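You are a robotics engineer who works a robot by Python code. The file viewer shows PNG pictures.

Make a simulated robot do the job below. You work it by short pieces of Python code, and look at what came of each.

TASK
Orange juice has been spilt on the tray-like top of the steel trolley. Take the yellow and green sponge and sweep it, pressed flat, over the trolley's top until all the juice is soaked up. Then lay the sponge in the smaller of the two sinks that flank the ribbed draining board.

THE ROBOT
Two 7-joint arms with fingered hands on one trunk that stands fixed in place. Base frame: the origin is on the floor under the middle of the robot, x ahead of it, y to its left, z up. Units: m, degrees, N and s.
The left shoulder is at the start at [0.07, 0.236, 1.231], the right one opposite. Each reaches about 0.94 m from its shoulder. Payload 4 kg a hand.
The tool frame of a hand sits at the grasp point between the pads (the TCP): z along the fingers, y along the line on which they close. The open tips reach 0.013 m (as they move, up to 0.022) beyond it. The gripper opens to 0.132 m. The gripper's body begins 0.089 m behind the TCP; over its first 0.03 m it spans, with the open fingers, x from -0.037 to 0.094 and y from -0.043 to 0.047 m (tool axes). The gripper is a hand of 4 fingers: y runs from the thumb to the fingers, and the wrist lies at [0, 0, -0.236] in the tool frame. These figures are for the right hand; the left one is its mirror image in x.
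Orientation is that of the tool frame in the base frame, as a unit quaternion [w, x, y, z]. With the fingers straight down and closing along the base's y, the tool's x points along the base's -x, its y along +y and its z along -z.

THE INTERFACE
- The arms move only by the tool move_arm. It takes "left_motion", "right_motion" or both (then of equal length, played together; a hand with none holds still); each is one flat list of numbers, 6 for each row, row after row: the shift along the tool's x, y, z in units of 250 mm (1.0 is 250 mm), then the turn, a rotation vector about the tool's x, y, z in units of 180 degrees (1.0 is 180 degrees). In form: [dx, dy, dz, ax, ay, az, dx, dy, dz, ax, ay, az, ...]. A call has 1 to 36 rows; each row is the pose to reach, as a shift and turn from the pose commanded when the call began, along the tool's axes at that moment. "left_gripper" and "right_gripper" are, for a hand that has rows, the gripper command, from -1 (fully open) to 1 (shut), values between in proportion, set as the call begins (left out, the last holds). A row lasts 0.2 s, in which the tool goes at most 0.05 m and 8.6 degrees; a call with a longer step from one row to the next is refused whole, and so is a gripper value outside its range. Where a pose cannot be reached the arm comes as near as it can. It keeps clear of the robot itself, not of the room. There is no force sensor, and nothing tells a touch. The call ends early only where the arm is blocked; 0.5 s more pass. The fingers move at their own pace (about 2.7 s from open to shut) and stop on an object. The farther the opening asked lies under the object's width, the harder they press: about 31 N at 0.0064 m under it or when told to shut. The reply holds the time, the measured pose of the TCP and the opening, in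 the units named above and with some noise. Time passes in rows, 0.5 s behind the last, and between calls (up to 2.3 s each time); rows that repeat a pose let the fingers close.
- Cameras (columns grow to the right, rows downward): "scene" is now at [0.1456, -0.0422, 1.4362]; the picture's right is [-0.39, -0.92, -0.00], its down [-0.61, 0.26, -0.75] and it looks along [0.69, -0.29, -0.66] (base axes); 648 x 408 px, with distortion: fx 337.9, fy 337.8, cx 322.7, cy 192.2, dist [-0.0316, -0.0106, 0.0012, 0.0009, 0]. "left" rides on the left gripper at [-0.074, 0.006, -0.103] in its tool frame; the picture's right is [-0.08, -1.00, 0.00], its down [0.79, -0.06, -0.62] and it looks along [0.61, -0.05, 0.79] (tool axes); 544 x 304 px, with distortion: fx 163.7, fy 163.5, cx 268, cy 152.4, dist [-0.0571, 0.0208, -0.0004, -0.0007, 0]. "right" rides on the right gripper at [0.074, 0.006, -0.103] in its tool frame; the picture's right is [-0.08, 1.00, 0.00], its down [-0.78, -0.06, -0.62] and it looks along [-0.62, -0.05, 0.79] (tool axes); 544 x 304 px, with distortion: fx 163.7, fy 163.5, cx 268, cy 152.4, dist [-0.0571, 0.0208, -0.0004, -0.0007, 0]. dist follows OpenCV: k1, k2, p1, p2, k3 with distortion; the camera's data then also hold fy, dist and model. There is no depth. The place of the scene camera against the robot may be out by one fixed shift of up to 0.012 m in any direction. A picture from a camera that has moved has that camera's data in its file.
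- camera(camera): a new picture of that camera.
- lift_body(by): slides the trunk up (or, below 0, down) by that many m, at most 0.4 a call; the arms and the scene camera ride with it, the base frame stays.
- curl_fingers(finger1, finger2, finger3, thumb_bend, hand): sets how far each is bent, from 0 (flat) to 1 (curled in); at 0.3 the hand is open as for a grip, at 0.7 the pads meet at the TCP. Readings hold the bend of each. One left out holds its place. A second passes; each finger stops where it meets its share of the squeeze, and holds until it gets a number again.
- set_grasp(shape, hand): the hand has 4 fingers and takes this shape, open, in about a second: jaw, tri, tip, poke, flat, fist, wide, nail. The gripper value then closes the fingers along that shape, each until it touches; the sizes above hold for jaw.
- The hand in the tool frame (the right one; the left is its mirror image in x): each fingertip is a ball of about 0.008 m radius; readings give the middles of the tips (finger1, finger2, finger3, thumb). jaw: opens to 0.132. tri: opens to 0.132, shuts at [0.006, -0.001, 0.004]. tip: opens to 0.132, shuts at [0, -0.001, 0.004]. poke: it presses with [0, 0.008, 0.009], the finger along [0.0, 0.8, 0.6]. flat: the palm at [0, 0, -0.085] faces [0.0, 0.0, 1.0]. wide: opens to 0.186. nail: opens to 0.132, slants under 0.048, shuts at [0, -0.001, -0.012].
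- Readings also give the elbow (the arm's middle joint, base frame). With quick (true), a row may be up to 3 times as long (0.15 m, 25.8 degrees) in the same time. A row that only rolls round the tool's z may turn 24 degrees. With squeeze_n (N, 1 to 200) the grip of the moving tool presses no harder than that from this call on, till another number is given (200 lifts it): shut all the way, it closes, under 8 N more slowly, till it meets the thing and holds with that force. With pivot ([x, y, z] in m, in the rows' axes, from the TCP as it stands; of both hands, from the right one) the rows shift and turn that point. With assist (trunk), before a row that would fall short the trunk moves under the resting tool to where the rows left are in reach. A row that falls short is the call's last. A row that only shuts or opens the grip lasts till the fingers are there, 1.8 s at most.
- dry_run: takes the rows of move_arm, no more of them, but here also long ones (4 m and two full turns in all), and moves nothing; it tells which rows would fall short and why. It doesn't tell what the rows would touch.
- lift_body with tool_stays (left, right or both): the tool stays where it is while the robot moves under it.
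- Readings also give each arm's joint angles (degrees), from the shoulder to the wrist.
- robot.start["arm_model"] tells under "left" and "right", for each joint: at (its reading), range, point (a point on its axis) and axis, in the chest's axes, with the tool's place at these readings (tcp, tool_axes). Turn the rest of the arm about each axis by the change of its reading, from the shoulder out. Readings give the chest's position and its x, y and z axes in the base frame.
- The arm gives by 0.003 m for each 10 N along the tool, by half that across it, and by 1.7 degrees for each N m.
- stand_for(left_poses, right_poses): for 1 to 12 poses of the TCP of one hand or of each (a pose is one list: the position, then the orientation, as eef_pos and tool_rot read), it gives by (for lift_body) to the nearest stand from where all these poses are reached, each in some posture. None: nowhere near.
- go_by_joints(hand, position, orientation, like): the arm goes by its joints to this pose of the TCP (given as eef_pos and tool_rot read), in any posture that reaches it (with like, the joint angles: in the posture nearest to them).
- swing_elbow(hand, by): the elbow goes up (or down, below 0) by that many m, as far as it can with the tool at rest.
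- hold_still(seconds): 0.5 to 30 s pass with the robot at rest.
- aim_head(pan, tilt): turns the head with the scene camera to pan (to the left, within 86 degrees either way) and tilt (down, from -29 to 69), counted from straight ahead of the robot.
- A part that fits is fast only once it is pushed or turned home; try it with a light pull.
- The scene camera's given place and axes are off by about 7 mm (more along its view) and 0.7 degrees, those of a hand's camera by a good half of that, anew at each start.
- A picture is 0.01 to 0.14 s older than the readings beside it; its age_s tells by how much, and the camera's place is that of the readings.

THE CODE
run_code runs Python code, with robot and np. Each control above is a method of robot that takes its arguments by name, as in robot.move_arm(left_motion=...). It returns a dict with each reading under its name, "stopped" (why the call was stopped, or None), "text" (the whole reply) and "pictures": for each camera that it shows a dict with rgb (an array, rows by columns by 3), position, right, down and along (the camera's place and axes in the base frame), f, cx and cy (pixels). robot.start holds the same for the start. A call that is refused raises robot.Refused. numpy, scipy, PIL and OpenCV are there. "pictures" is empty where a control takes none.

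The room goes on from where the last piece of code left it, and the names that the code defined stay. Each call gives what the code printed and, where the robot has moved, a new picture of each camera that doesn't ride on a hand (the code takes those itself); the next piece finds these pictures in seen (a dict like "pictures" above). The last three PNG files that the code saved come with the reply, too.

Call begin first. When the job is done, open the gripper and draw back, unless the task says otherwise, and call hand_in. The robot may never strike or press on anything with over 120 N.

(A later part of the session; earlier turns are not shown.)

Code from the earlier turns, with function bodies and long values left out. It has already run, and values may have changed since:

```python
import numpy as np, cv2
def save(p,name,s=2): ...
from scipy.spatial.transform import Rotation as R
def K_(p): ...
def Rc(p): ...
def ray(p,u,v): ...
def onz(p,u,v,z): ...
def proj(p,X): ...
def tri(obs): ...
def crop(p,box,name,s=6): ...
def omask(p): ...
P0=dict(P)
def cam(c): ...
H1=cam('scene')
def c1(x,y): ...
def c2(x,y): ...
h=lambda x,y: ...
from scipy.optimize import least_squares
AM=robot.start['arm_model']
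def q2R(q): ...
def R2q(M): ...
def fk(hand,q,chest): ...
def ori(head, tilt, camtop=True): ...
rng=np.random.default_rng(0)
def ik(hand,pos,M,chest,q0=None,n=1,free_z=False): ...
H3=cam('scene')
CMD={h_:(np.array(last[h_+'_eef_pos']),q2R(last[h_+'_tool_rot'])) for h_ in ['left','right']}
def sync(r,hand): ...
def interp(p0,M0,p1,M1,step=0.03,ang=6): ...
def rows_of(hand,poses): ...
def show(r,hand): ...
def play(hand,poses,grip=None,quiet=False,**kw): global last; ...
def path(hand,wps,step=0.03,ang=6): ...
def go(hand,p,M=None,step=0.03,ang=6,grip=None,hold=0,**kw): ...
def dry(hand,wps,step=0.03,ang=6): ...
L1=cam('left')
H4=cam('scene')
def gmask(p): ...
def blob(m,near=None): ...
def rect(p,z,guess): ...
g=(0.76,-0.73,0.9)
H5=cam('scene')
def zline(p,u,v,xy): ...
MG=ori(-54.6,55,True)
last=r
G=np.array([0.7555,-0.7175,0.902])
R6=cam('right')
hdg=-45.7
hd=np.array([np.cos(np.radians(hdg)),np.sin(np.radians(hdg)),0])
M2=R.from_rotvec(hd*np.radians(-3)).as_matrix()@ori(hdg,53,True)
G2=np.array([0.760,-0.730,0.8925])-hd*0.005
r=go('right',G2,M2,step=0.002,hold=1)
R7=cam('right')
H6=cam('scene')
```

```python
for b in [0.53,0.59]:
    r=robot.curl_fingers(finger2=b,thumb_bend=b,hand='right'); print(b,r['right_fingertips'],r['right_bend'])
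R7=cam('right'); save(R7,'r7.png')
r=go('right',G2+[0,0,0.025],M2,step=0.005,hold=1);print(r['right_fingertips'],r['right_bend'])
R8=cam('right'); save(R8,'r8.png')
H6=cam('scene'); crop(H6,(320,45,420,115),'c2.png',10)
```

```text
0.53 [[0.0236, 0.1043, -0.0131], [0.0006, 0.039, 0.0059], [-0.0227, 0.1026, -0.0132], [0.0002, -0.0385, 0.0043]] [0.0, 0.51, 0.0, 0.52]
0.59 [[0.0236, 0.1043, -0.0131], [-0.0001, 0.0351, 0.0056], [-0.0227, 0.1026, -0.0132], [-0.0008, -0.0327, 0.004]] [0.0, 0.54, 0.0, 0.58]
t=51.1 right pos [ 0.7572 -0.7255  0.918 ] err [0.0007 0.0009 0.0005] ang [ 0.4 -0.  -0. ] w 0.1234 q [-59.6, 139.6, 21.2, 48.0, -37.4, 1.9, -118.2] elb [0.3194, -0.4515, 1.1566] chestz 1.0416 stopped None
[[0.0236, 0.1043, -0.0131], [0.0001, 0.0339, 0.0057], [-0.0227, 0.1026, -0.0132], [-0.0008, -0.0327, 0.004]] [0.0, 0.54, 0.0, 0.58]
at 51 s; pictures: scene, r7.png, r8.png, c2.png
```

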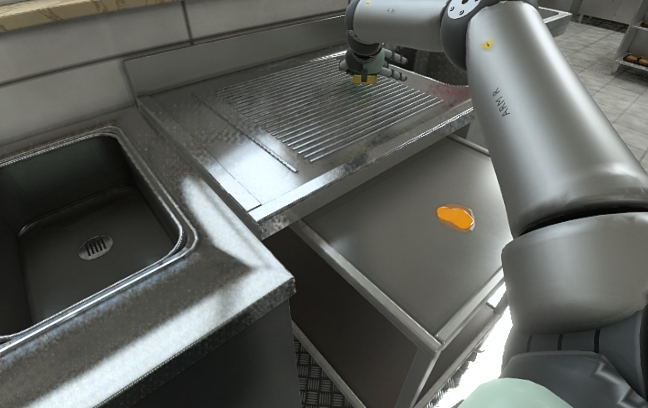

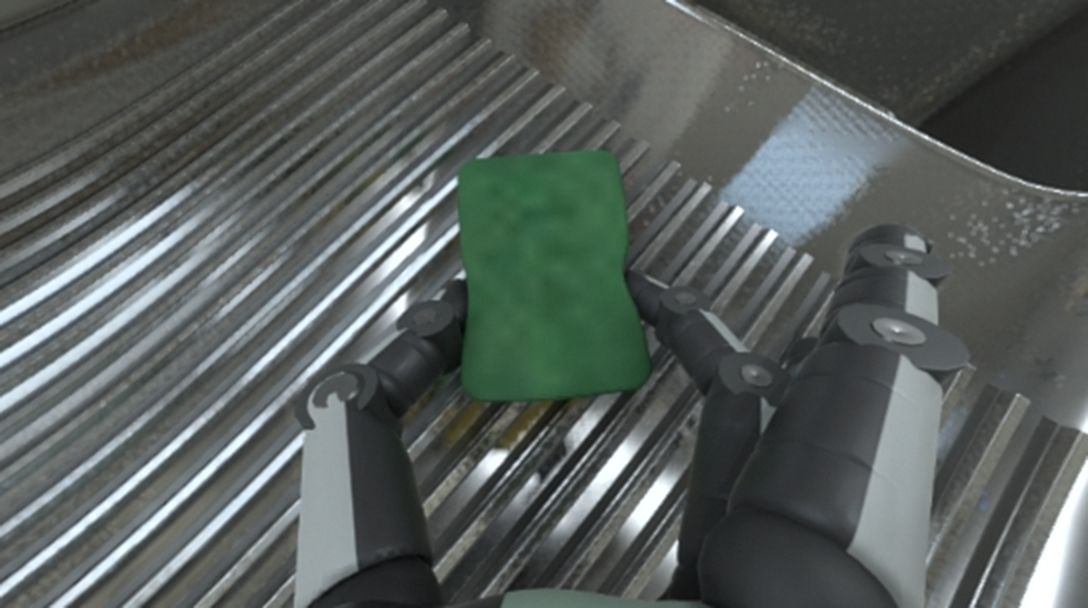

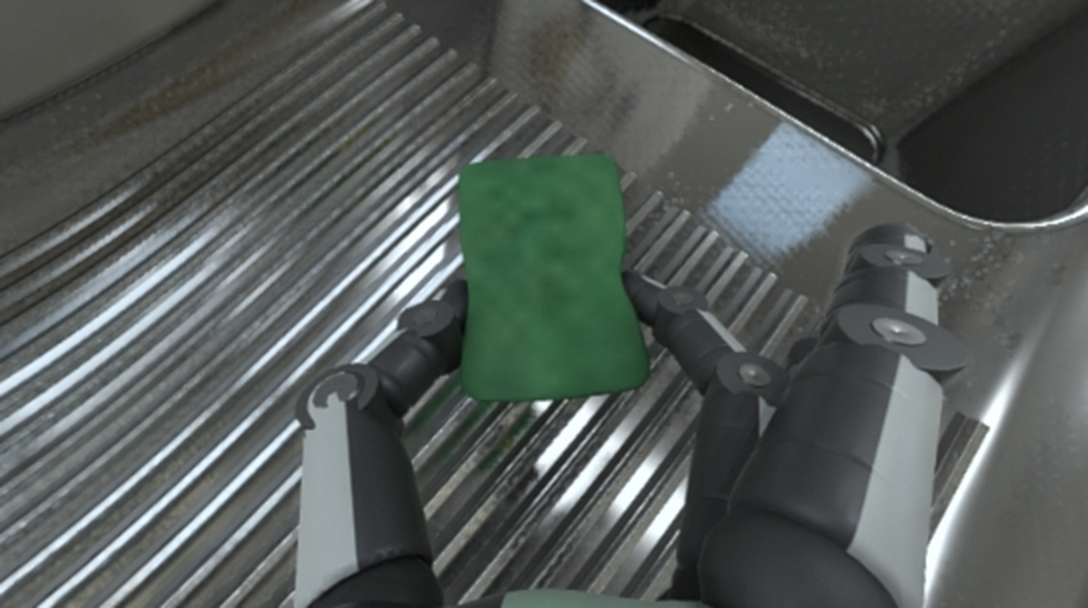

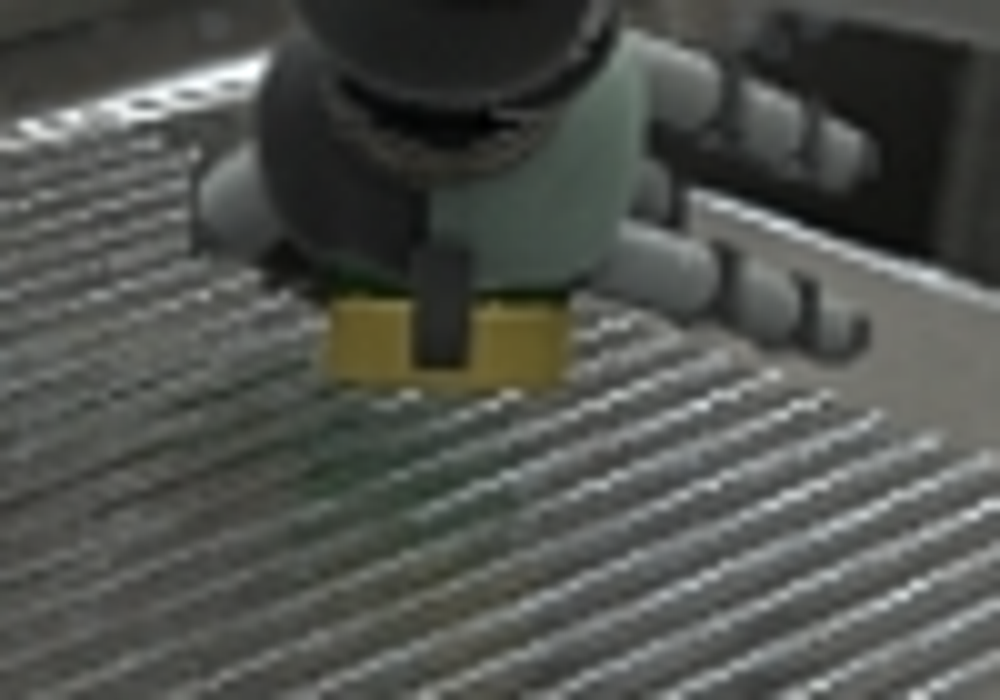

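```python
r=robot.curl_fingers(finger2=0.59,thumb_bend=0.6,hand='right'); print(r['right_fingertips'],r['right_bend'])
T=np.array([0.635,-0.50,0.8925])
dry('right',[(T+[0,0,0.025],M2),(T,M2)],step=0.015)
for hh_ in [-45.7,134.3]:
    print(robot.stand_for(right_poses=[[0.638,-0.503,0.895]+R2q(ori(hh_,0,True)),[0.638,-0.503,0.97]+R2q(ori(hh_,0,True))])['text'])
R8=cam('right'); save(R8,'r8.png')
```

```text
[[0.0236, 0.1043, -0.0131], [0.0001, 0.0339, 0.0057], [-0.0227, 0.1026, -0.0132], [0.0003, -0.0307, 0.005]] [0.0, 0.54, 0.0, 0.58]
20 every row is in reach
right fingertips at the last pose, as now bent (base frame): [[0.563, -0.574, 0.923], [0.613, -0.527, 0.89], [0.543, -0.555, 0.886], [0.658, -0.481, 0.888]]
by: 0.1
by: 0.1
at 52 s; pictures: scene, r8.png
```

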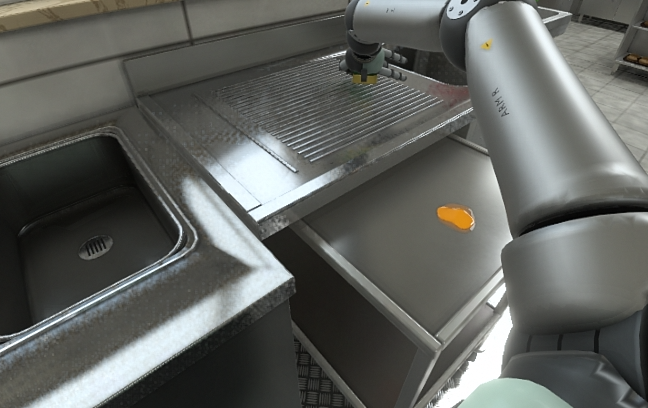

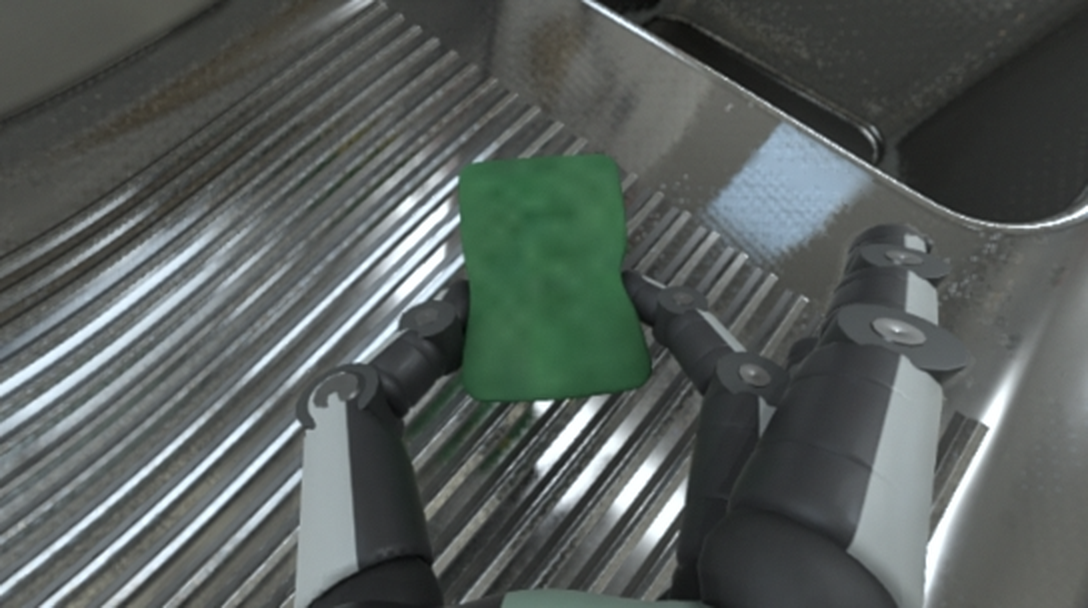

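```python
T=np.array([0.657,-0.46,0.8925])
print(robot.stand_for(right_poses=[[0.661,-0.464,0.895]+R2q(ori(-45.7,0,True)),[0.661,-0.464,0.97]+R2q(ori(-45.7,0,True))])['text'])
print(tri([(H3,*h(880,480)),(L1,*h(752,400))]))
r=go('right',T+[0,0,0.028],M2,step=0.015,hold=1); print(r['right_fingertips'],r['right_bend'])
R8=cam('right'); save(R8,'r8.png')
```

```text
by: 0.1
(array([ 0.5221, -0.2533,  0.8896]), [0.03, 0.03])
t=57.0 right pos [ 0.6567 -0.4597  0.9189] err [-0.0003  0.0003 -0.0016] ang [ 0.2 -0.1 -0. ] w 0.1225 q [-44.5, 141.1, 37.9, 102.1, -73.9, -23.3, -82.2] elb [0.2864, -0.4372, 1.2274] chestz 1.0398 stopped None
[[0.0236, 0.1043, -0.0131], [0.0001, 0.0339, 0.0057], [-0.0227, 0.1026, -0.0132], [0.0003, -0.0307, 0.005]] [0.0, 0.54, 0.0, 0.58]
at 57 s; pictures: scene, r8.png
```

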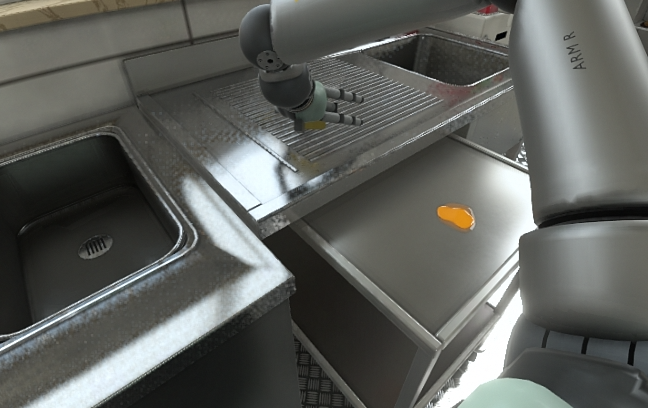

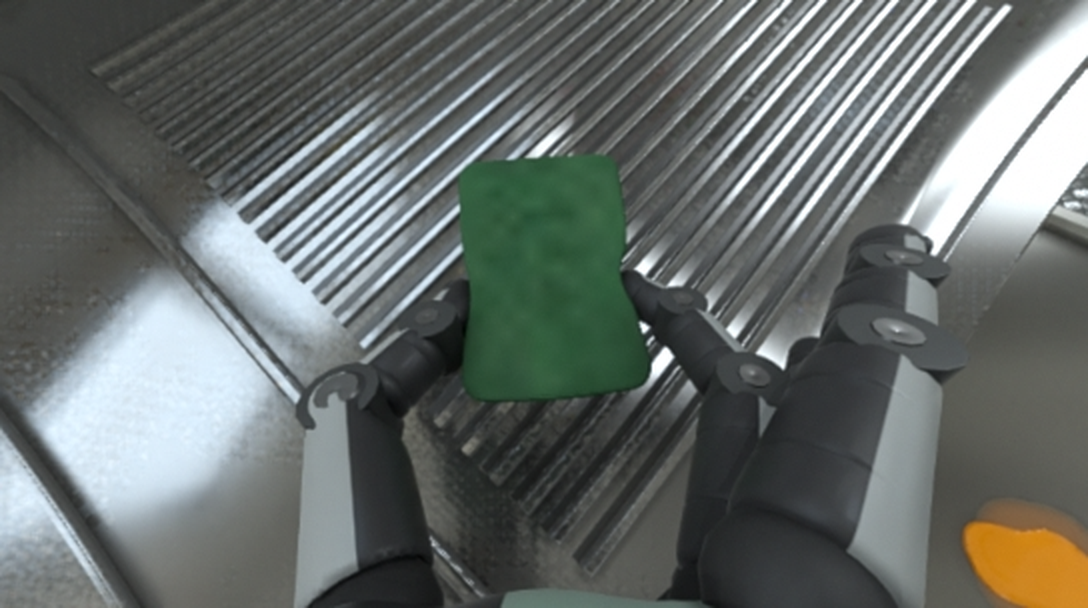

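```python
def gstat(p):
    m=blob(gmask(p)); vs,us=np.nonzero(m); return len(us),round(us.mean(),1),round(vs.mean(),1),vs.min(),vs.max()
print(gstat(R8))
for dz in [0.012,0.007,0.003]:
    r=go('right',T+[0,0,dz],M2,step=0.004,hold=1); Rr=cam('right'); print(dz,gstat(Rr),r['right_bend'])
save(Rr,'r8.png')
H6=cam('scene'); crop(H6,(270,80,390,160),'c2.png',9)
```

```text
(9855, np.float64(273.3), np.float64(140.5), np.int64(78), np.int64(200))
t=58.3 right pos [ 0.6562 -0.4601  0.9038] err [-0.0008 -0.0001 -0.0007] ang [ 0.2 -0.2 -0. ] w 0.1225 q [-46.0, 141.2, 37.2, 102.5, -72.8, -24.6, -81.0] elb [0.2929, -0.4397, 1.2184] chestz 1.0398 stopped None
0.012 (9891, np.float64(273.3), np.float64(140.6), np.int64(78), np.int64(200)) [0.0, 0.54, 0.0, 0.58]
t=59.0 right pos [ 0.655  -0.4613  0.8979] err [-0.002  -0.0013 -0.0016] ang [ 0.2 -0.1  0.1] w 0.1225 q [-46.4, 141.2, 36.9, 102.6, -72.5, -25.0, -80.7] elb [0.2942, -0.438, 1.2135] chestz 1.0398 stopped None
0.007 (9914, np.float64(273.3), np.float64(140.7), np.int64(78), np.int64(200)) [0.0, 0.54, 0.0, 0.58]
t=59.5 right pos [ 0.6554 -0.4603  0.8955] err [-0.0016 -0.0003  0.    ] ang [ 0.2 -0.1  0.1] w 0.1225 q [-46.8, 141.2, 36.8, 102.7, -72.3, -25.3, -80.4] elb [0.2933, -0.4408, 1.2157] chestz 1.0398 stopped None
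0.003 (9917, np.float64(273.3), np.float64(140.7), np.int64(78), np.int64(200)) [0.0, 0.54, 0.0, 0.58]
at 60 s; pictures: scene, r8.png, c2.png
```

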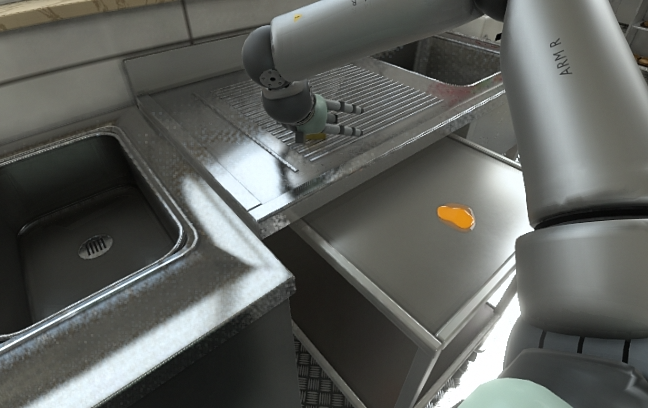

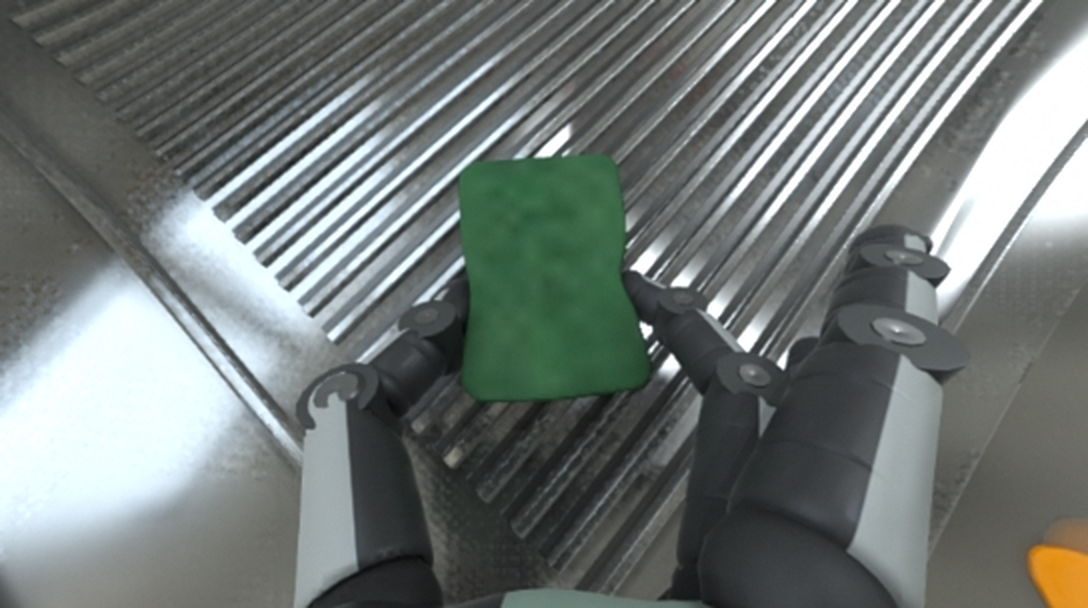

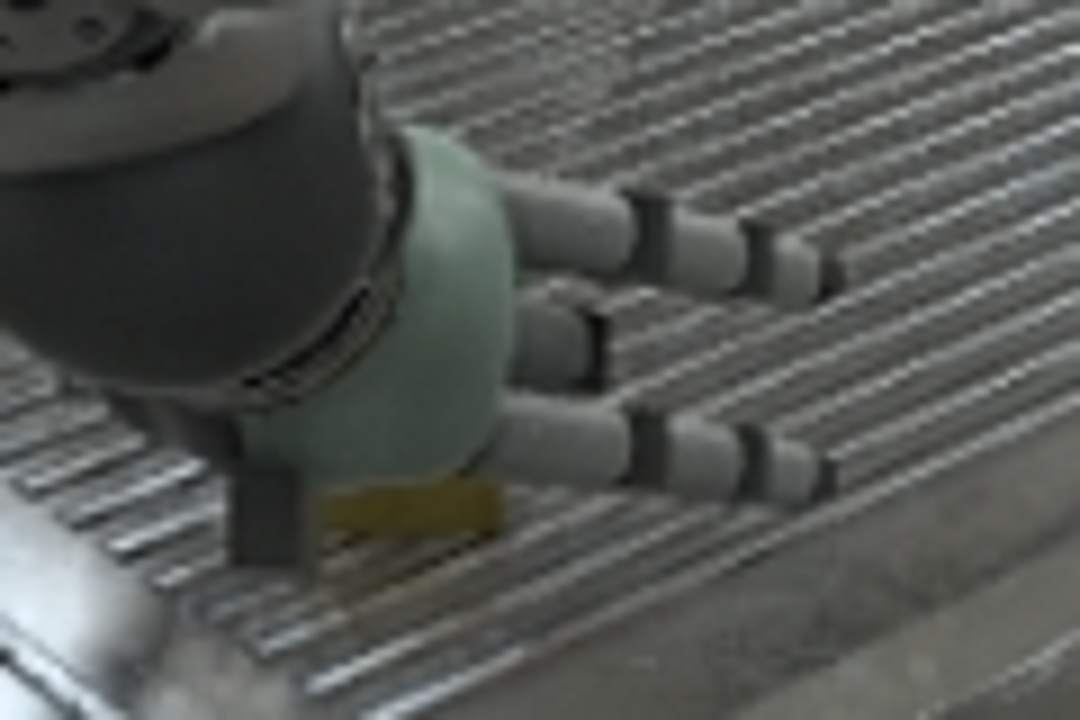

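```python
r=go('right',T+[0,0,0.0005],M2,step=0.002,hold=1); Rr=cam('right'); print(gstat(Rr),r['right_bend'])
r=robot.curl_fingers(finger2=0.42,thumb_bend=0.42,hand='right'); print(r['right_fingertips'])
Rr=cam('right'); print(gstat(Rr)); g=(0.66,-0.464,0.906); print(rect(Rr,0.906,g))
r=go('right',T+[0,0,0.07],M2,step=0.012,hold=1)
R9=cam('right'); save(R9,'r9.png')
for z in [0.9,0.906,0.912]: print(z,rect(Rr,z,g),rect(R9,z,g))
```

```text
t=60.2 right pos [ 0.6559 -0.4597  0.8921] err [-0.0011  0.0003 -0.0009] ang [ 0.2 -0.1  0.1] w 0.1225 q [-47.1, 141.3, 36.7, 102.6, -72.1, -25.5, -80.3] elb [0.2934, -0.4381, 1.2142] chestz 1.0398 stopped None
(10126, np.float64(273.2), np.float64(140.0), np.int64(76), np.int64(200)) [0.0, 0.54, 0.0, 0.58]
[[0.0236, 0.1043, -0.0131], [-0.0007, 0.053, 0.0061], [-0.0227, 0.1026, -0.0132], [-0.0004, -0.0564, 0.0045]]
(10442, np.float64(272.2), np.float64(138.7), np.int64(75), np.int64(199))
(array([ 658.7, -467.3]), 90.2, 61.4, -44.7)
t=63.0 right pos [ 0.6554 -0.4588  0.9612] err [-0.0016  0.0012 -0.0013] ang [ 0.2 -0.1 -0. ] w 0.1474 q [-40.2, 141.2, 39.0, 101.0, -76.0, -19.4, -85.2] elb [0.2711, -0.4397, 1.2422] chestz 1.0395 stopped None
0.9 (array([ 660.3, -469.3]), 95.3, 64.8, -44.7) (array([ 659.1, -469.5]), 94.9, 65.6, -45.6)
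0.906 (array([ 658.7, -467.3]), 90.2, 61.4, -44.7) (array([ 658.1, -468.3]), 91.7, 63.4, -45.6)
0.912 (array([ 657.1, -465.4]), 85.1, 57.9, -44.7) (array([ 657.1, -467.1]), 88.6, 61.2, -45.6)
at 63 s; pictures: scene, r9.png
```

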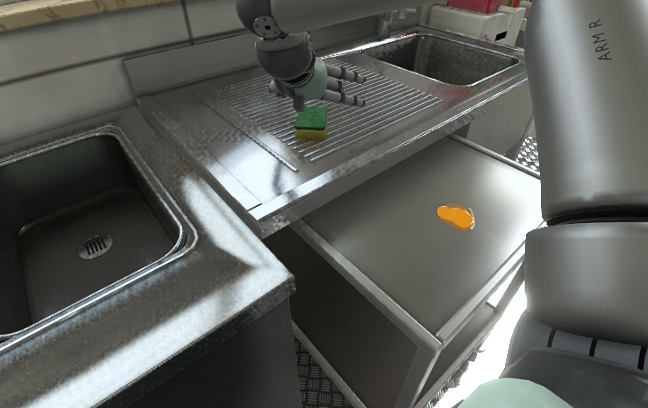

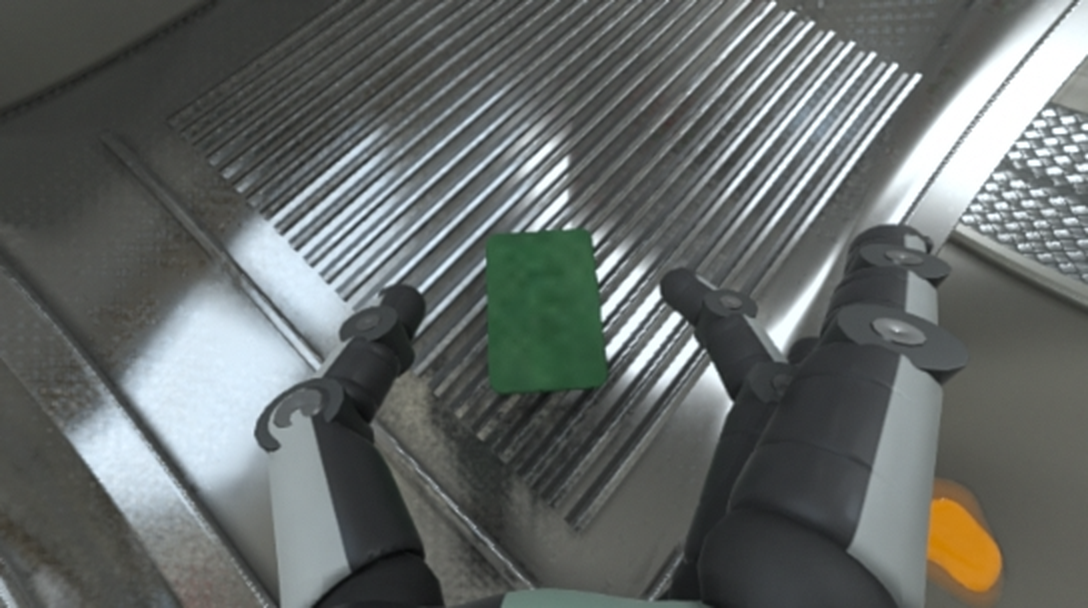

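```python
def lift(by,**kw):
    global last
    r=robot.lift_body(by=by,**kw); last=r
    for hn in ['left','right']:
        if kw.get('tool_stays') not in (hn,'both'): CMD[hn]=(CMD[hn][0]+[0,0,by],CMD[hn][1])
    show(r,'right'); return r
r=lift(0.09)
r=robot.set_grasp(shape='jaw',hand='right'); print(r['right_fingertips'])
MV=ori(-45.2,0,True)
G3=np.array([0.6585,-0.4675,0.898])
dry('right',[(G3+[0,0,0.07],MV),(G3,MV)],step=0.02)
dry('right',[(G3+[0,0,0.07],MV),((0.33,-0.56,0.97),ori(-45,0)),((0.33,-0.56,0.80),None),((0.22,-0.56,0.80),None)],step=0.045,ang=8)
```

```text
t=64.6 right pos [ 0.6555 -0.46    1.05  ] err [-0.0015  0.     -0.0025] ang [ 0.2 -0.1 -0. ] w 0.1474 q [-40.5, 141.1, 39.3, 100.9, -76.2, -19.7, -85.1] elb [0.2725, -0.4379, 1.3294] chestz 1.1305 stopped None
[[0.0229, 0.0745, 0.005], [-0.0003, 0.0733, 0.0051], [-0.023, 0.075, 0.0047], [0.0003, -0.0741, 0.0047]]
13 right hand would fall short: row 9, 10, 11, 12, 13 (row 9: joint 2, 5 at its end (1 is at the shoulder); short by 0.009 m and 6.0 degrees; another posture of the arm reaches the last pose; with assist the robot looks for a place from which the rows are in reach)
right fingertips at the last pose, as now bent (base frame): [[0.62, -0.536, 0.892], [0.605, -0.519, 0.892], [0.588, -0.504, 0.892], [0.709, -0.415, 0.892]]
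22 right hand would fall short: row 7 (row 7: joint 2, 5 at its end (1 is at the shoulder); short by 0.009 m and 6.0 degrees; another posture of the arm reaches the last pose; with assist the robot looks for a place from which the rows are in reach)
right fingertips at the last pose, as now bent (base frame): [[0.183, -0.631, 0.793], [0.168, -0.613, 0.793], [0.15, -0.598, 0.793], [0.271, -0.509, 0.793]]
at 66 s; pictures: scene
```

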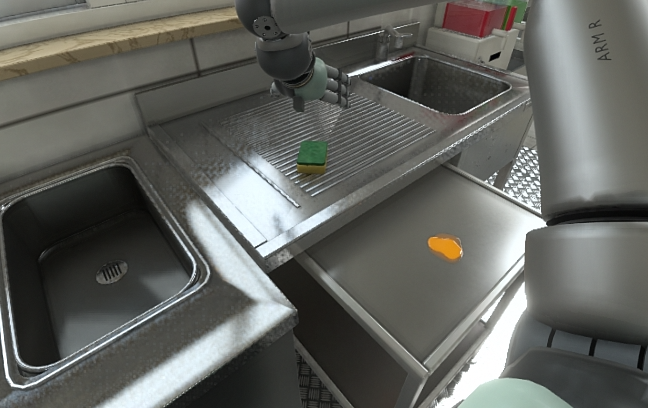

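```python
rg=np.array(AM['right']['range'])
def margin(q): return np.min(np.minimum(q[:7]-rg[:,0],rg[:,1]-q[:7]))
def ikm(pos,M,chest,q0,w=1.0):
    mid=rg.mean(1);half=(rg[:,1]-rg[:,0])/2
    def f(q):
        p,Mm,_=fk('right',q,chest); return np.r_[(p-pos),0.2*R.from_matrix(Mm@M.T).as_rotvec(),w*2e-3*((q-mid)/half)**3]
    o=least_squares(f,np.clip(q0,rg[:,0]+1.1,rg[:,1]-1.1),bounds=(rg[:,0]+1,rg[:,1]-1),x_scale=50,max_nfev=120)
    return float(np.linalg.norm(o.fun[:6])),o.x
def fam(pos,M,cz,n=14):
    ch=np.array([0.003,0,cz]); sols=[]
    for k in range(n):
        e,q=ikm(np.array(pos),M,ch,rng.uniform(rg[:,0],rg[:,1]))
        if e<0.002 and all(np.abs(q-s).max()>8 for s in sols): sols.append(q)
    for q in sorted(sols,key=lambda q:-margin(q)): print('   ',q.round(0),'m',margin(q).round(0),'elb',fk('right',q,ch)[2][3].round(2))
print('grasp');fam(G3,MV,1.13)
print('wipe');fam((0.33,-0.56,0.81),MV,1.13)
print('wipe low');fam((0.33,-0.56,0.81),MV,1.0)
print('sink');fam((0.62,0.0,0.70),ori(0,0),0.98)
```

```text
grasp
    [113.  12. 137.  49.  63.  50. -18.] m 10.0 elb [ 0.39 -0.32  1.24]
    [ 112.   29. -146.   42.  -73.   46. -124.] m 1.0 elb [ 0.37 -0.38  1.22]
wipe
    [118.  10. 114. 114.  53.  14. -77.] m 30.0 elb [ 0.37 -0.32  1.28]
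    [   1.  119.  -33.  114.  -51.   15. -114.] m 28.0 elb [ 0.09 -0.54  1.28]
wipe low
    [133.   3. 104. 115.  55.  32. -78.] m 26.0 elb [ 0.33 -0.28  1.23]
    [  11.  130.  -28.  114.  -61.   31. -117.] m 17.0 elb [ 0.06 -0.51  1.22]
sink
at 66 s; pictures: none, as the robot has not moved
```

```python
for pos,hdn,tl,cz in [((0.61,-0.04,0.70),0,0,0.95),((0.61,-0.04,0.70),0,0,0.85),((0.61,-0.04,0.70),0,0,1.05),((0.63,-0.03,0.70),0,8,0.98),((0.65,-0.02,0.70),10,15,0.98),((0.61,-0.04,0.88),0,0,1.13)]:
    print(pos,hdn,tl,cz,robot.stand_for(right_poses=[list(pos)+R2q(ori(hdn,tl))])['text']); fam(pos,ori(hdn,tl),cz,n=10)
for cz in [1.05,1.2]:
    print('grasp',cz);fam(G3,MV,cz,n=10)
```

```text
(0.61, -0.04, 0.7) 0 0 0.95 by: -0.2
    [ 116.    3. -126.   73.  -64.   34. -110.] m 20.0 elb [ 0.39 -0.23  1.09]
(0.61, -0.04, 0.7) 0 0 0.85 by: -0.2
    [ 128.    0. -131.   71.  -64.   49. -112.] m 16.0 elb [ 0.36 -0.21  1.05]
(0.61, -0.04, 0.7) 0 0 1.05 by: -0.2
    [ 103.    4. -123.   69.  -64.   23. -113.] m 20.0 elb [ 0.41 -0.23  1.11]
(0.63, -0.03, 0.7) 0 8 0.98 by: -0.2
    [ 111.    5. -121.   76.  -63.   20. -108.] m 21.0 elb [ 0.4  -0.24  1.09]
(0.65, -0.02, 0.7) 10 15 0.98 by: -0.1
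    [  43.   -7.  -30.   84.   28. -113.   84.] m 2.0 elb [ 0.32 -0.18  0.75]
(0.61, -0.04, 0.88) 0 0 1.13 by: 0.0
    [ 116.    3. -126.   73.  -64.   34. -110.] m 20.0 elb [ 0.39 -0.23  1.27]
grasp 1.05
    [122.  15. 145.  48.  59.  64. -20.] m 2.0 elb [ 0.36 -0.34  1.2 ]
grasp 1.2
    [105.  11. 133.  46.  64.  41. -16.] m 14.0 elb [ 0.4  -0.32  1.26]
at 66 s; pictures: scene
```

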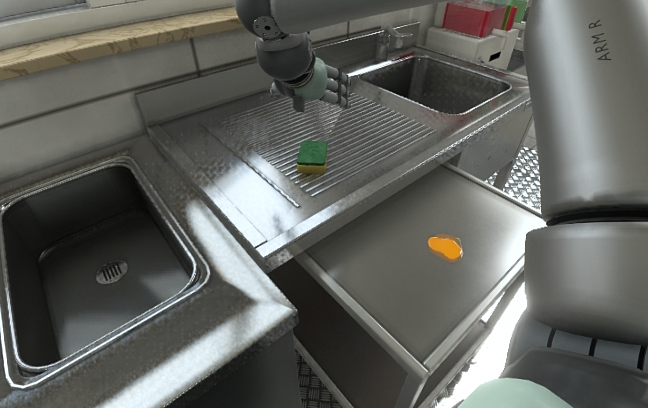

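```python
qB=np.array([112,29,-140,42,-73,46,-124.])
def tr(pos,M,cz,q0):
    ch=np.array([0.003,0,cz]); e,q=ikm(np.array(pos),M,ch,q0); print(pos,cz,round(e,4),q.round(0),'m',margin(q).round(0),fk('right',q,ch)[2][3].round(2)); return q
for cz in [1.15,1.2,1.25]:
    tr(tuple(G3),MV,cz,qB); tr(tuple(G3+[0,0,0.07]),MV,cz,qB)
for cz in [1.1,1.2,1.3]:
    for pos in [(0.33,-0.56,0.81),(0.24,-0.63,0.81),(0.42,-0.48,0.81),(0.33,-0.56,0.97)]:
        tr(pos,ori(-20,0),cz,[130,50,-130,100,-70,20,-120])
```

```text
(np.float64(0.6585), np.float64(-0.4675), np.float64(0.898)) 1.15 0.0001 [ 110.   30. -144.   43.  -72.   43. -123.] m 3.0 [ 0.37 -0.39  1.23]
(np.float64(0.6585), np.float64(-0.4675), np.float64(0.968)) 1.15 0.002 [ 113.   25. -146.   33.  -83.   49. -134.] m 1.0 [ 0.38 -0.36  1.25]
(np.float64(0.6585), np.float64(-0.4675), np.float64(0.898)) 1.2 0.0001 [ 104.   31. -138.   42.  -70.   37. -123.] m 9.0 [ 0.37 -0.4   1.25]
(np.float64(0.6585), np.float64(-0.4675), np.float64(0.968)) 1.2 0.0001 [ 112.   29. -146.   42.  -73.   46. -124.] m 1.0 [ 0.37 -0.38  1.29]
(np.float64(0.6585), np.float64(-0.4675), np.float64(0.898)) 1.25 0.0 [  98.   32. -133.   39.  -68.   34. -123.] m 14.0 [ 0.38 -0.39  1.27]
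(np.float64(0.6585), np.float64(-0.4675), np.float64(0.968)) 1.25 0.0001 [ 107.   31. -140.   43.  -71.   39. -123.] m 7.0 [ 0.37 -0.39  1.32]
(0.33, -0.56, 0.81) 1.1 0.0 [   3.  123.  -32.  115.  -51.   19. -139.] m 24.0 [ 0.09 -0.53  1.28]
(0.24, -0.63, 0.81) 1.1 0.0 [  15.  129.  -57.  113.  -43.   22. -153.] m 18.0 [ 0.03 -0.52  1.3 ]
(0.42, -0.48, 0.81) 1.1 0.0001 [ 137.   77. -141.  109.  -83.    7. -133.] m 1.0 [ 0.15 -0.57  1.15]
(0.33, -0.56, 0.97) 1.1 0.171 [ 147.   72. -146.   92.  -83.   18. -146.] m 1.0 [ 0.16 -0.56  1.19]
(0.33, -0.56, 0.81) 1.2 0.0 [ -13.  115.  -29.  110.  -42.   10. -139.] m 32.0 [ 0.13 -0.55  1.32]
(0.24, -0.63, 0.81) 1.2 0.0 [  -7.  123.  -55.  109.  -23.   15. -147.] m 24.0 [ 0.11 -0.54  1.36]
(0.42, -0.48, 0.81) 1.2 0.0 [  93.   80. -107.  104.  -76.   -3. -136.] m 8.0 [ 0.16 -0.57  1.2 ]
(0.33, -0.56, 0.97) 1.2 0.1141 [ 138.   78. -146.   93.  -83.   12. -149.] m 1.0 [ 0.15 -0.57  1.25]
(0.33, -0.56, 0.81) 1.3 0.0 [  20.   90.  -54.   99.  -57.   -5. -153.] m 19.0 [ 0.1  -0.58  1.28]
(0.24, -0.63, 0.81) 1.3 0.0 [ -23.  109.  -45.  100.  -21.    9. -149.] m 23.0 [ 0.13 -0.57  1.38]
(0.42, -0.48, 0.81) 1.3 0.0 [  71.   75.  -99.   95.  -63.   -8. -141.] m 21.0 [ 0.18 -0.56  1.25]
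(0.33, -0.56, 0.97) 1.3 0.0 [  -2.  120.  -32.  114.  -47.   15. -139.] m 27.0 [ 0.1  -0.54  1.46]
at 66 s; pictures: none, as the robot has not moved
```

```python
r=lift(0.12)
M20=ori(-45.2,20,True); pA=np.array([0.66,-0.468,1.08])
q=tr(tuple(pA),M20,1.25,qB)
try:
    r=robot.go_by_joints(hand='right',position=list(map(float,pA)),orientation=R2q(M20),like=[float(x) for x in q]); last=r
    CMD['right']=(pA,M20); show(r,'right')
except robot.Refused as e: print('refused',e)
```

```text
t=67.5 right pos [ 0.6571 -0.4591  1.1707] err [ 0.0001  0.0009 -0.0018] ang [ 0.3 -0.1  0.1] w 0.132 q [-40.4, 141.1, 39.1, 101.0, -76.1, -19.6, -85.1] elb [0.2698, -0.4353, 1.4523] chestz 1.2498 stopped None
(np.float64(0.66), np.float64(-0.468), np.float64(1.08)) 1.25 0.0 [ 125.   42. -131.   73.  -75.   10. -109.] m 9.0 [ 0.31 -0.45  1.39]
t=74.6 right pos [ 0.6598 -0.4672  1.0803] err [-0.0002  0.0008  0.0003] ang [0.1 0.  0.2] w 0.132 q [124.5, 43.2, -129.1, 73.8, -76.5, 8.4, -109.2] elb [0.3027, -0.4562, 1.3861] chestz 1.2502 stopped None
at 75 s; pictures: scene
```

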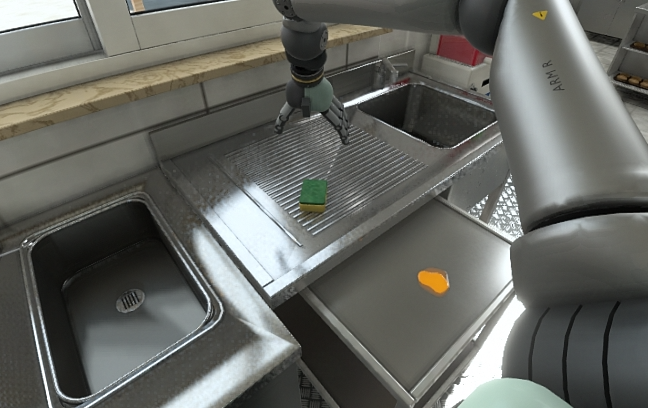

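```python
dry('right',[(G3+[0,0,0.06],MV),(G3,MV),(G3+[0,0,0.06],MV),((0.40,-0.53,0.96),ori(-30,0)),((0.40,-0.53,0.80),None),((0.23,-0.60,0.80),None)],step=0.045,ang=8)
r=go('right',G3+[0,0,0.055],MV,step=0.02,ang=4,grip=-0.6,hold=2)
R10=cam('right'); save(R10,'r10.png'); print(r['right_fingertips'])
for z in [0.9,0.905,0.91]: print(z,rect(R10,z,g))
```

```text
22 right hand would fall short: row 13 (row 13: joint 3, 5 at its end (1 is at the shoulder); short by 0.022 m and 1.0 degrees; another posture of the arm reaches the last pose; with assist the robot looks for a place from which the rows are in reach)
right fingertips at the last pose, as now bent (base frame): [[0.213, -0.676, 0.795], [0.193, -0.664, 0.795], [0.173, -0.653, 0.795], [0.268, -0.534, 0.796]]
t=77.5 right pos [ 0.6597 -0.4667  0.953 ] err [ 0.0012  0.0008 -0.    ] ang [0.  0.1 0.3] w 0.1039 q [104.3, 32.8, -133.0, 42.8, -73.9, 33.7, -124.7] elb [0.368, -0.4029, 1.3008] chestz 1.2502 stopped None
[[0.0234, 0.0608, 0.0046], [0.0008, 0.0607, 0.0053], [-0.0232, 0.0609, 0.0049], [0.0003, -0.0617, 0.0025]]
0.9 (array([ 661. , -472.5]), 98.5, 67.5, -43.7)
0.905 (array([ 662.5, -474.2]), 95.3, 65.3, -43.7)
0.91 (array([ 664.1, -475.9]), 92.1, 63.2, -43.7)
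at 77 s; pictures: scene, r10.png
```

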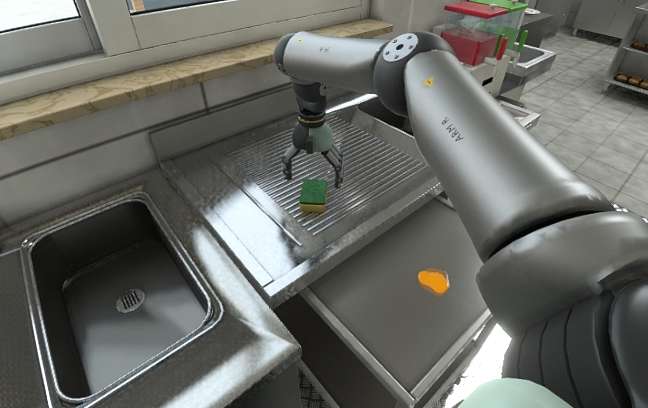

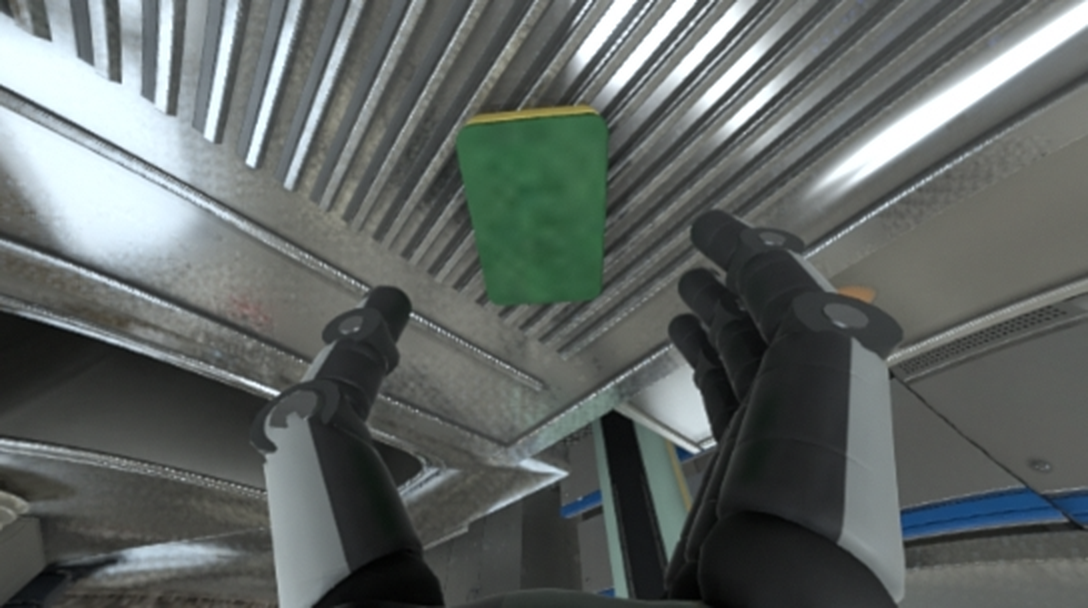

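```python
G3=np.array([0.6595,-0.4705,0.897]); MV=ori(-44.6,0)
r=go('right',G3+[0,0,0.01],MV,step=0.012,hold=1)
r=go('right',G3,MV,step=0.004,hold=2)
R11=cam('right'); save(R11,'r11.png'); print(rect(R11,0.905,g))
r=go('right',G3,MV,grip=0.33,hold=6,squeeze_n=14); print(r['right_fingertips'],r['right_bend'])
R12=cam('right'); save(R12,'r12.png')
H6=cam('scene'); crop(H6,(265,150,365,230),'c2.png',10)
```

```text
t=78.6 right pos [ 0.6593 -0.4706  0.9073] err [-0.0002 -0.0001  0.0003] ang [0.1 0.3 0. ] w 0.1039 q [99.2, 32.6, -132.6, 40.9, -69.5, 33.2, -124.0] elb [0.3749, -0.404, 1.2784] chestz 1.2503 stopped None
t=80.0 right pos [ 0.6593 -0.4701  0.8968] err [-0.0002  0.0004 -0.0002] ang [0.1 0.3 0. ] w 0.1039 q [98.0, 32.4, -132.4, 40.5, -68.5, 33.0, -123.7] elb [0.3738, -0.4009, 1.2703] chestz 1.2502 stopped None
(array([ 662.4, -471.9]), 94.8, 65.0, -44.4)
t=82.9 right pos [ 0.6588 -0.4696  0.8975] err [-0.0007  0.0009  0.0005] ang [0.1 0.2 0. ] w 0.0413 q [98.0, 32.4, -132.4, 40.4, -68.6, 33.0, -123.7] elb [0.3761, -0.3987, 1.2702] chestz 1.2503 stopped None
[[0.023, 0.0262, 0.0069], [0.0006, 0.0252, 0.006], [-0.0232, 0.0257, 0.0061], [-0.0005, -0.0365, 0.0043]] [0.59, 0.59, 0.59, 0.55]
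at 83 s; pictures: scene, r11.png, r12.png, c2.png
```

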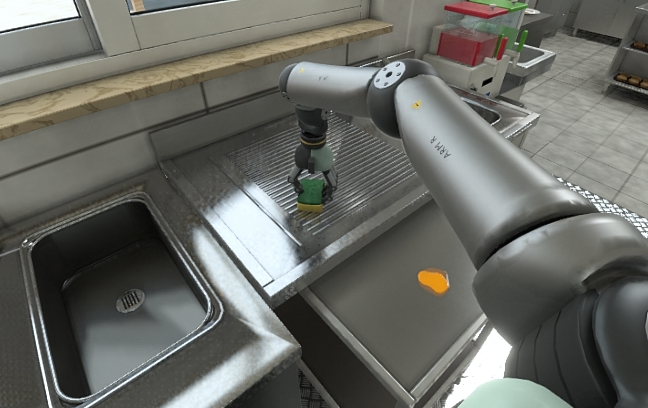

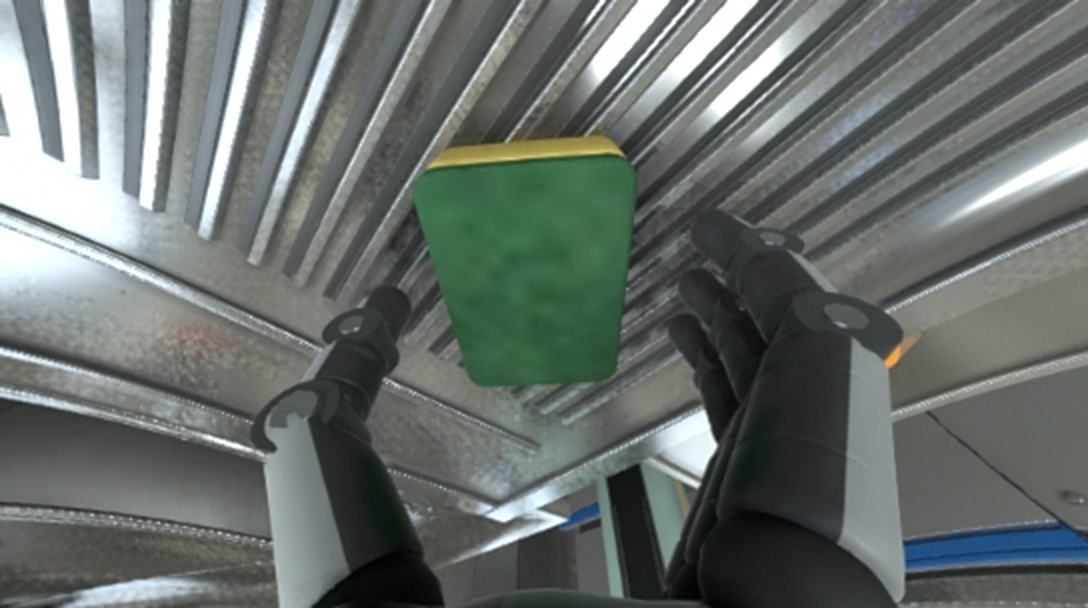

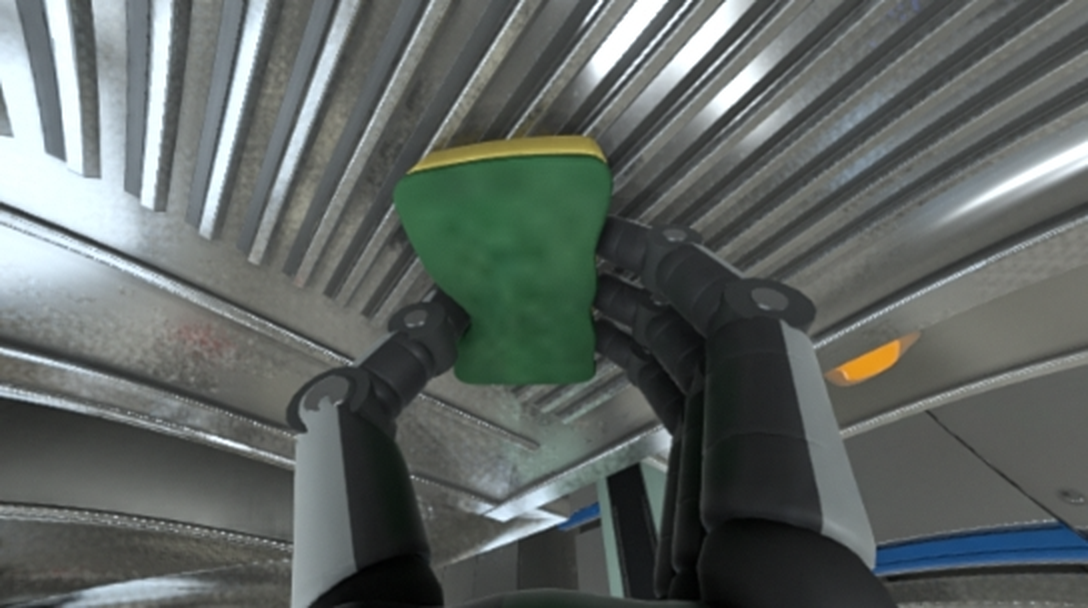

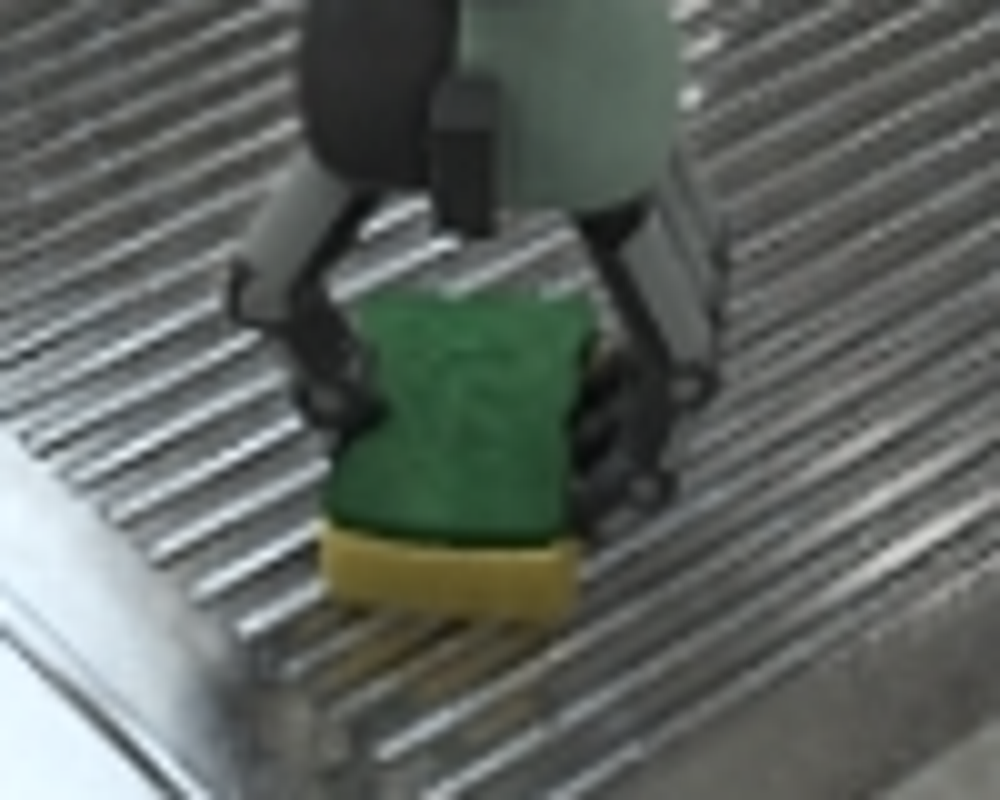

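```python
print(gstat(R12))
r=go('right',G3+[0,0,0.05],MV,step=0.008,hold=1); print(r['right_fingertips'],r['right_bend'])
R13=cam('right'); save(R13,'r13.png'); print(gstat(R13))
H7=cam('scene'); crop(H7,(265,140,365,220),'c2.png',10)
def oc(p):
    m=blob(omask(p)); vs,us=np.nonzero(m); return us.mean(),vs.mean()
obs=[(p,*oc(p)) for p in [P0['scene'],P0['left'],P0['right'],H1,H4,H5,L1,H7]]
print(tri(obs))
print(tri([(p,*oc(p)) for p in [P0['left'],P0['right'],L1]]))
print(tri([(p,*oc(p)) for p in [P0['scene'],H1,H4,H5,H6,H7,P0['right']]]))
dry('right',[((0.42,-0.50,0.945),ori(-30,0)),((0.40,-0.52,0.86),None),((0.40,-0.53,0.80),None),((0.23,-0.60,0.80),None)],step=0.03,ang=8)
```

```text
(9315, np.float64(257.0), np.float64(129.7), np.int64(78), np.int64(191))
t=85.0 right pos [ 0.6577 -0.4701  0.9462] err [-0.0018  0.0004 -0.0008] ang [0.1 0.3 0. ] w 0.0443 q [103.5, 32.6, -133.7, 41.9, -73.1, 34.4, -125.5] elb [0.3728, -0.4032, 1.3012] chestz 1.2502 stopped None
[[0.0232, 0.0255, 0.0053], [0.0004, 0.0253, 0.005], [-0.0234, 0.0258, 0.0051], [0.0005, -0.0376, 0.0039]] [0.59, 0.59, 0.59, 0.54]
(9265, np.float64(256.5), np.float64(129.3), np.int64(77), np.int64(190))
(array([ 0.3254, -0.5623,  0.7896]), [0.0045, 0.0058, 0.006, 0.0032, 0.0038, 0.0038, 0.0096, 0.0038])
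(array([ 0.3273, -0.5564,  0.7853]), [0.0018, 0.0028, 0.0029])
(array([ 0.3234, -0.5596,  0.7987]), [0.0009, 0.0018, 0.0011, 0.0008, 0.0011, 0.0011, 0.0056])
22 every row is in reach
right fingertips at the last pose, as now bent (base frame): [[0.237, -0.634, 0.795], [0.217, -0.622, 0.795], [0.198, -0.61, 0.795], [0.248, -0.568, 0.796]]
at 85 s; pictures: scene, r13.png, c2.png
```

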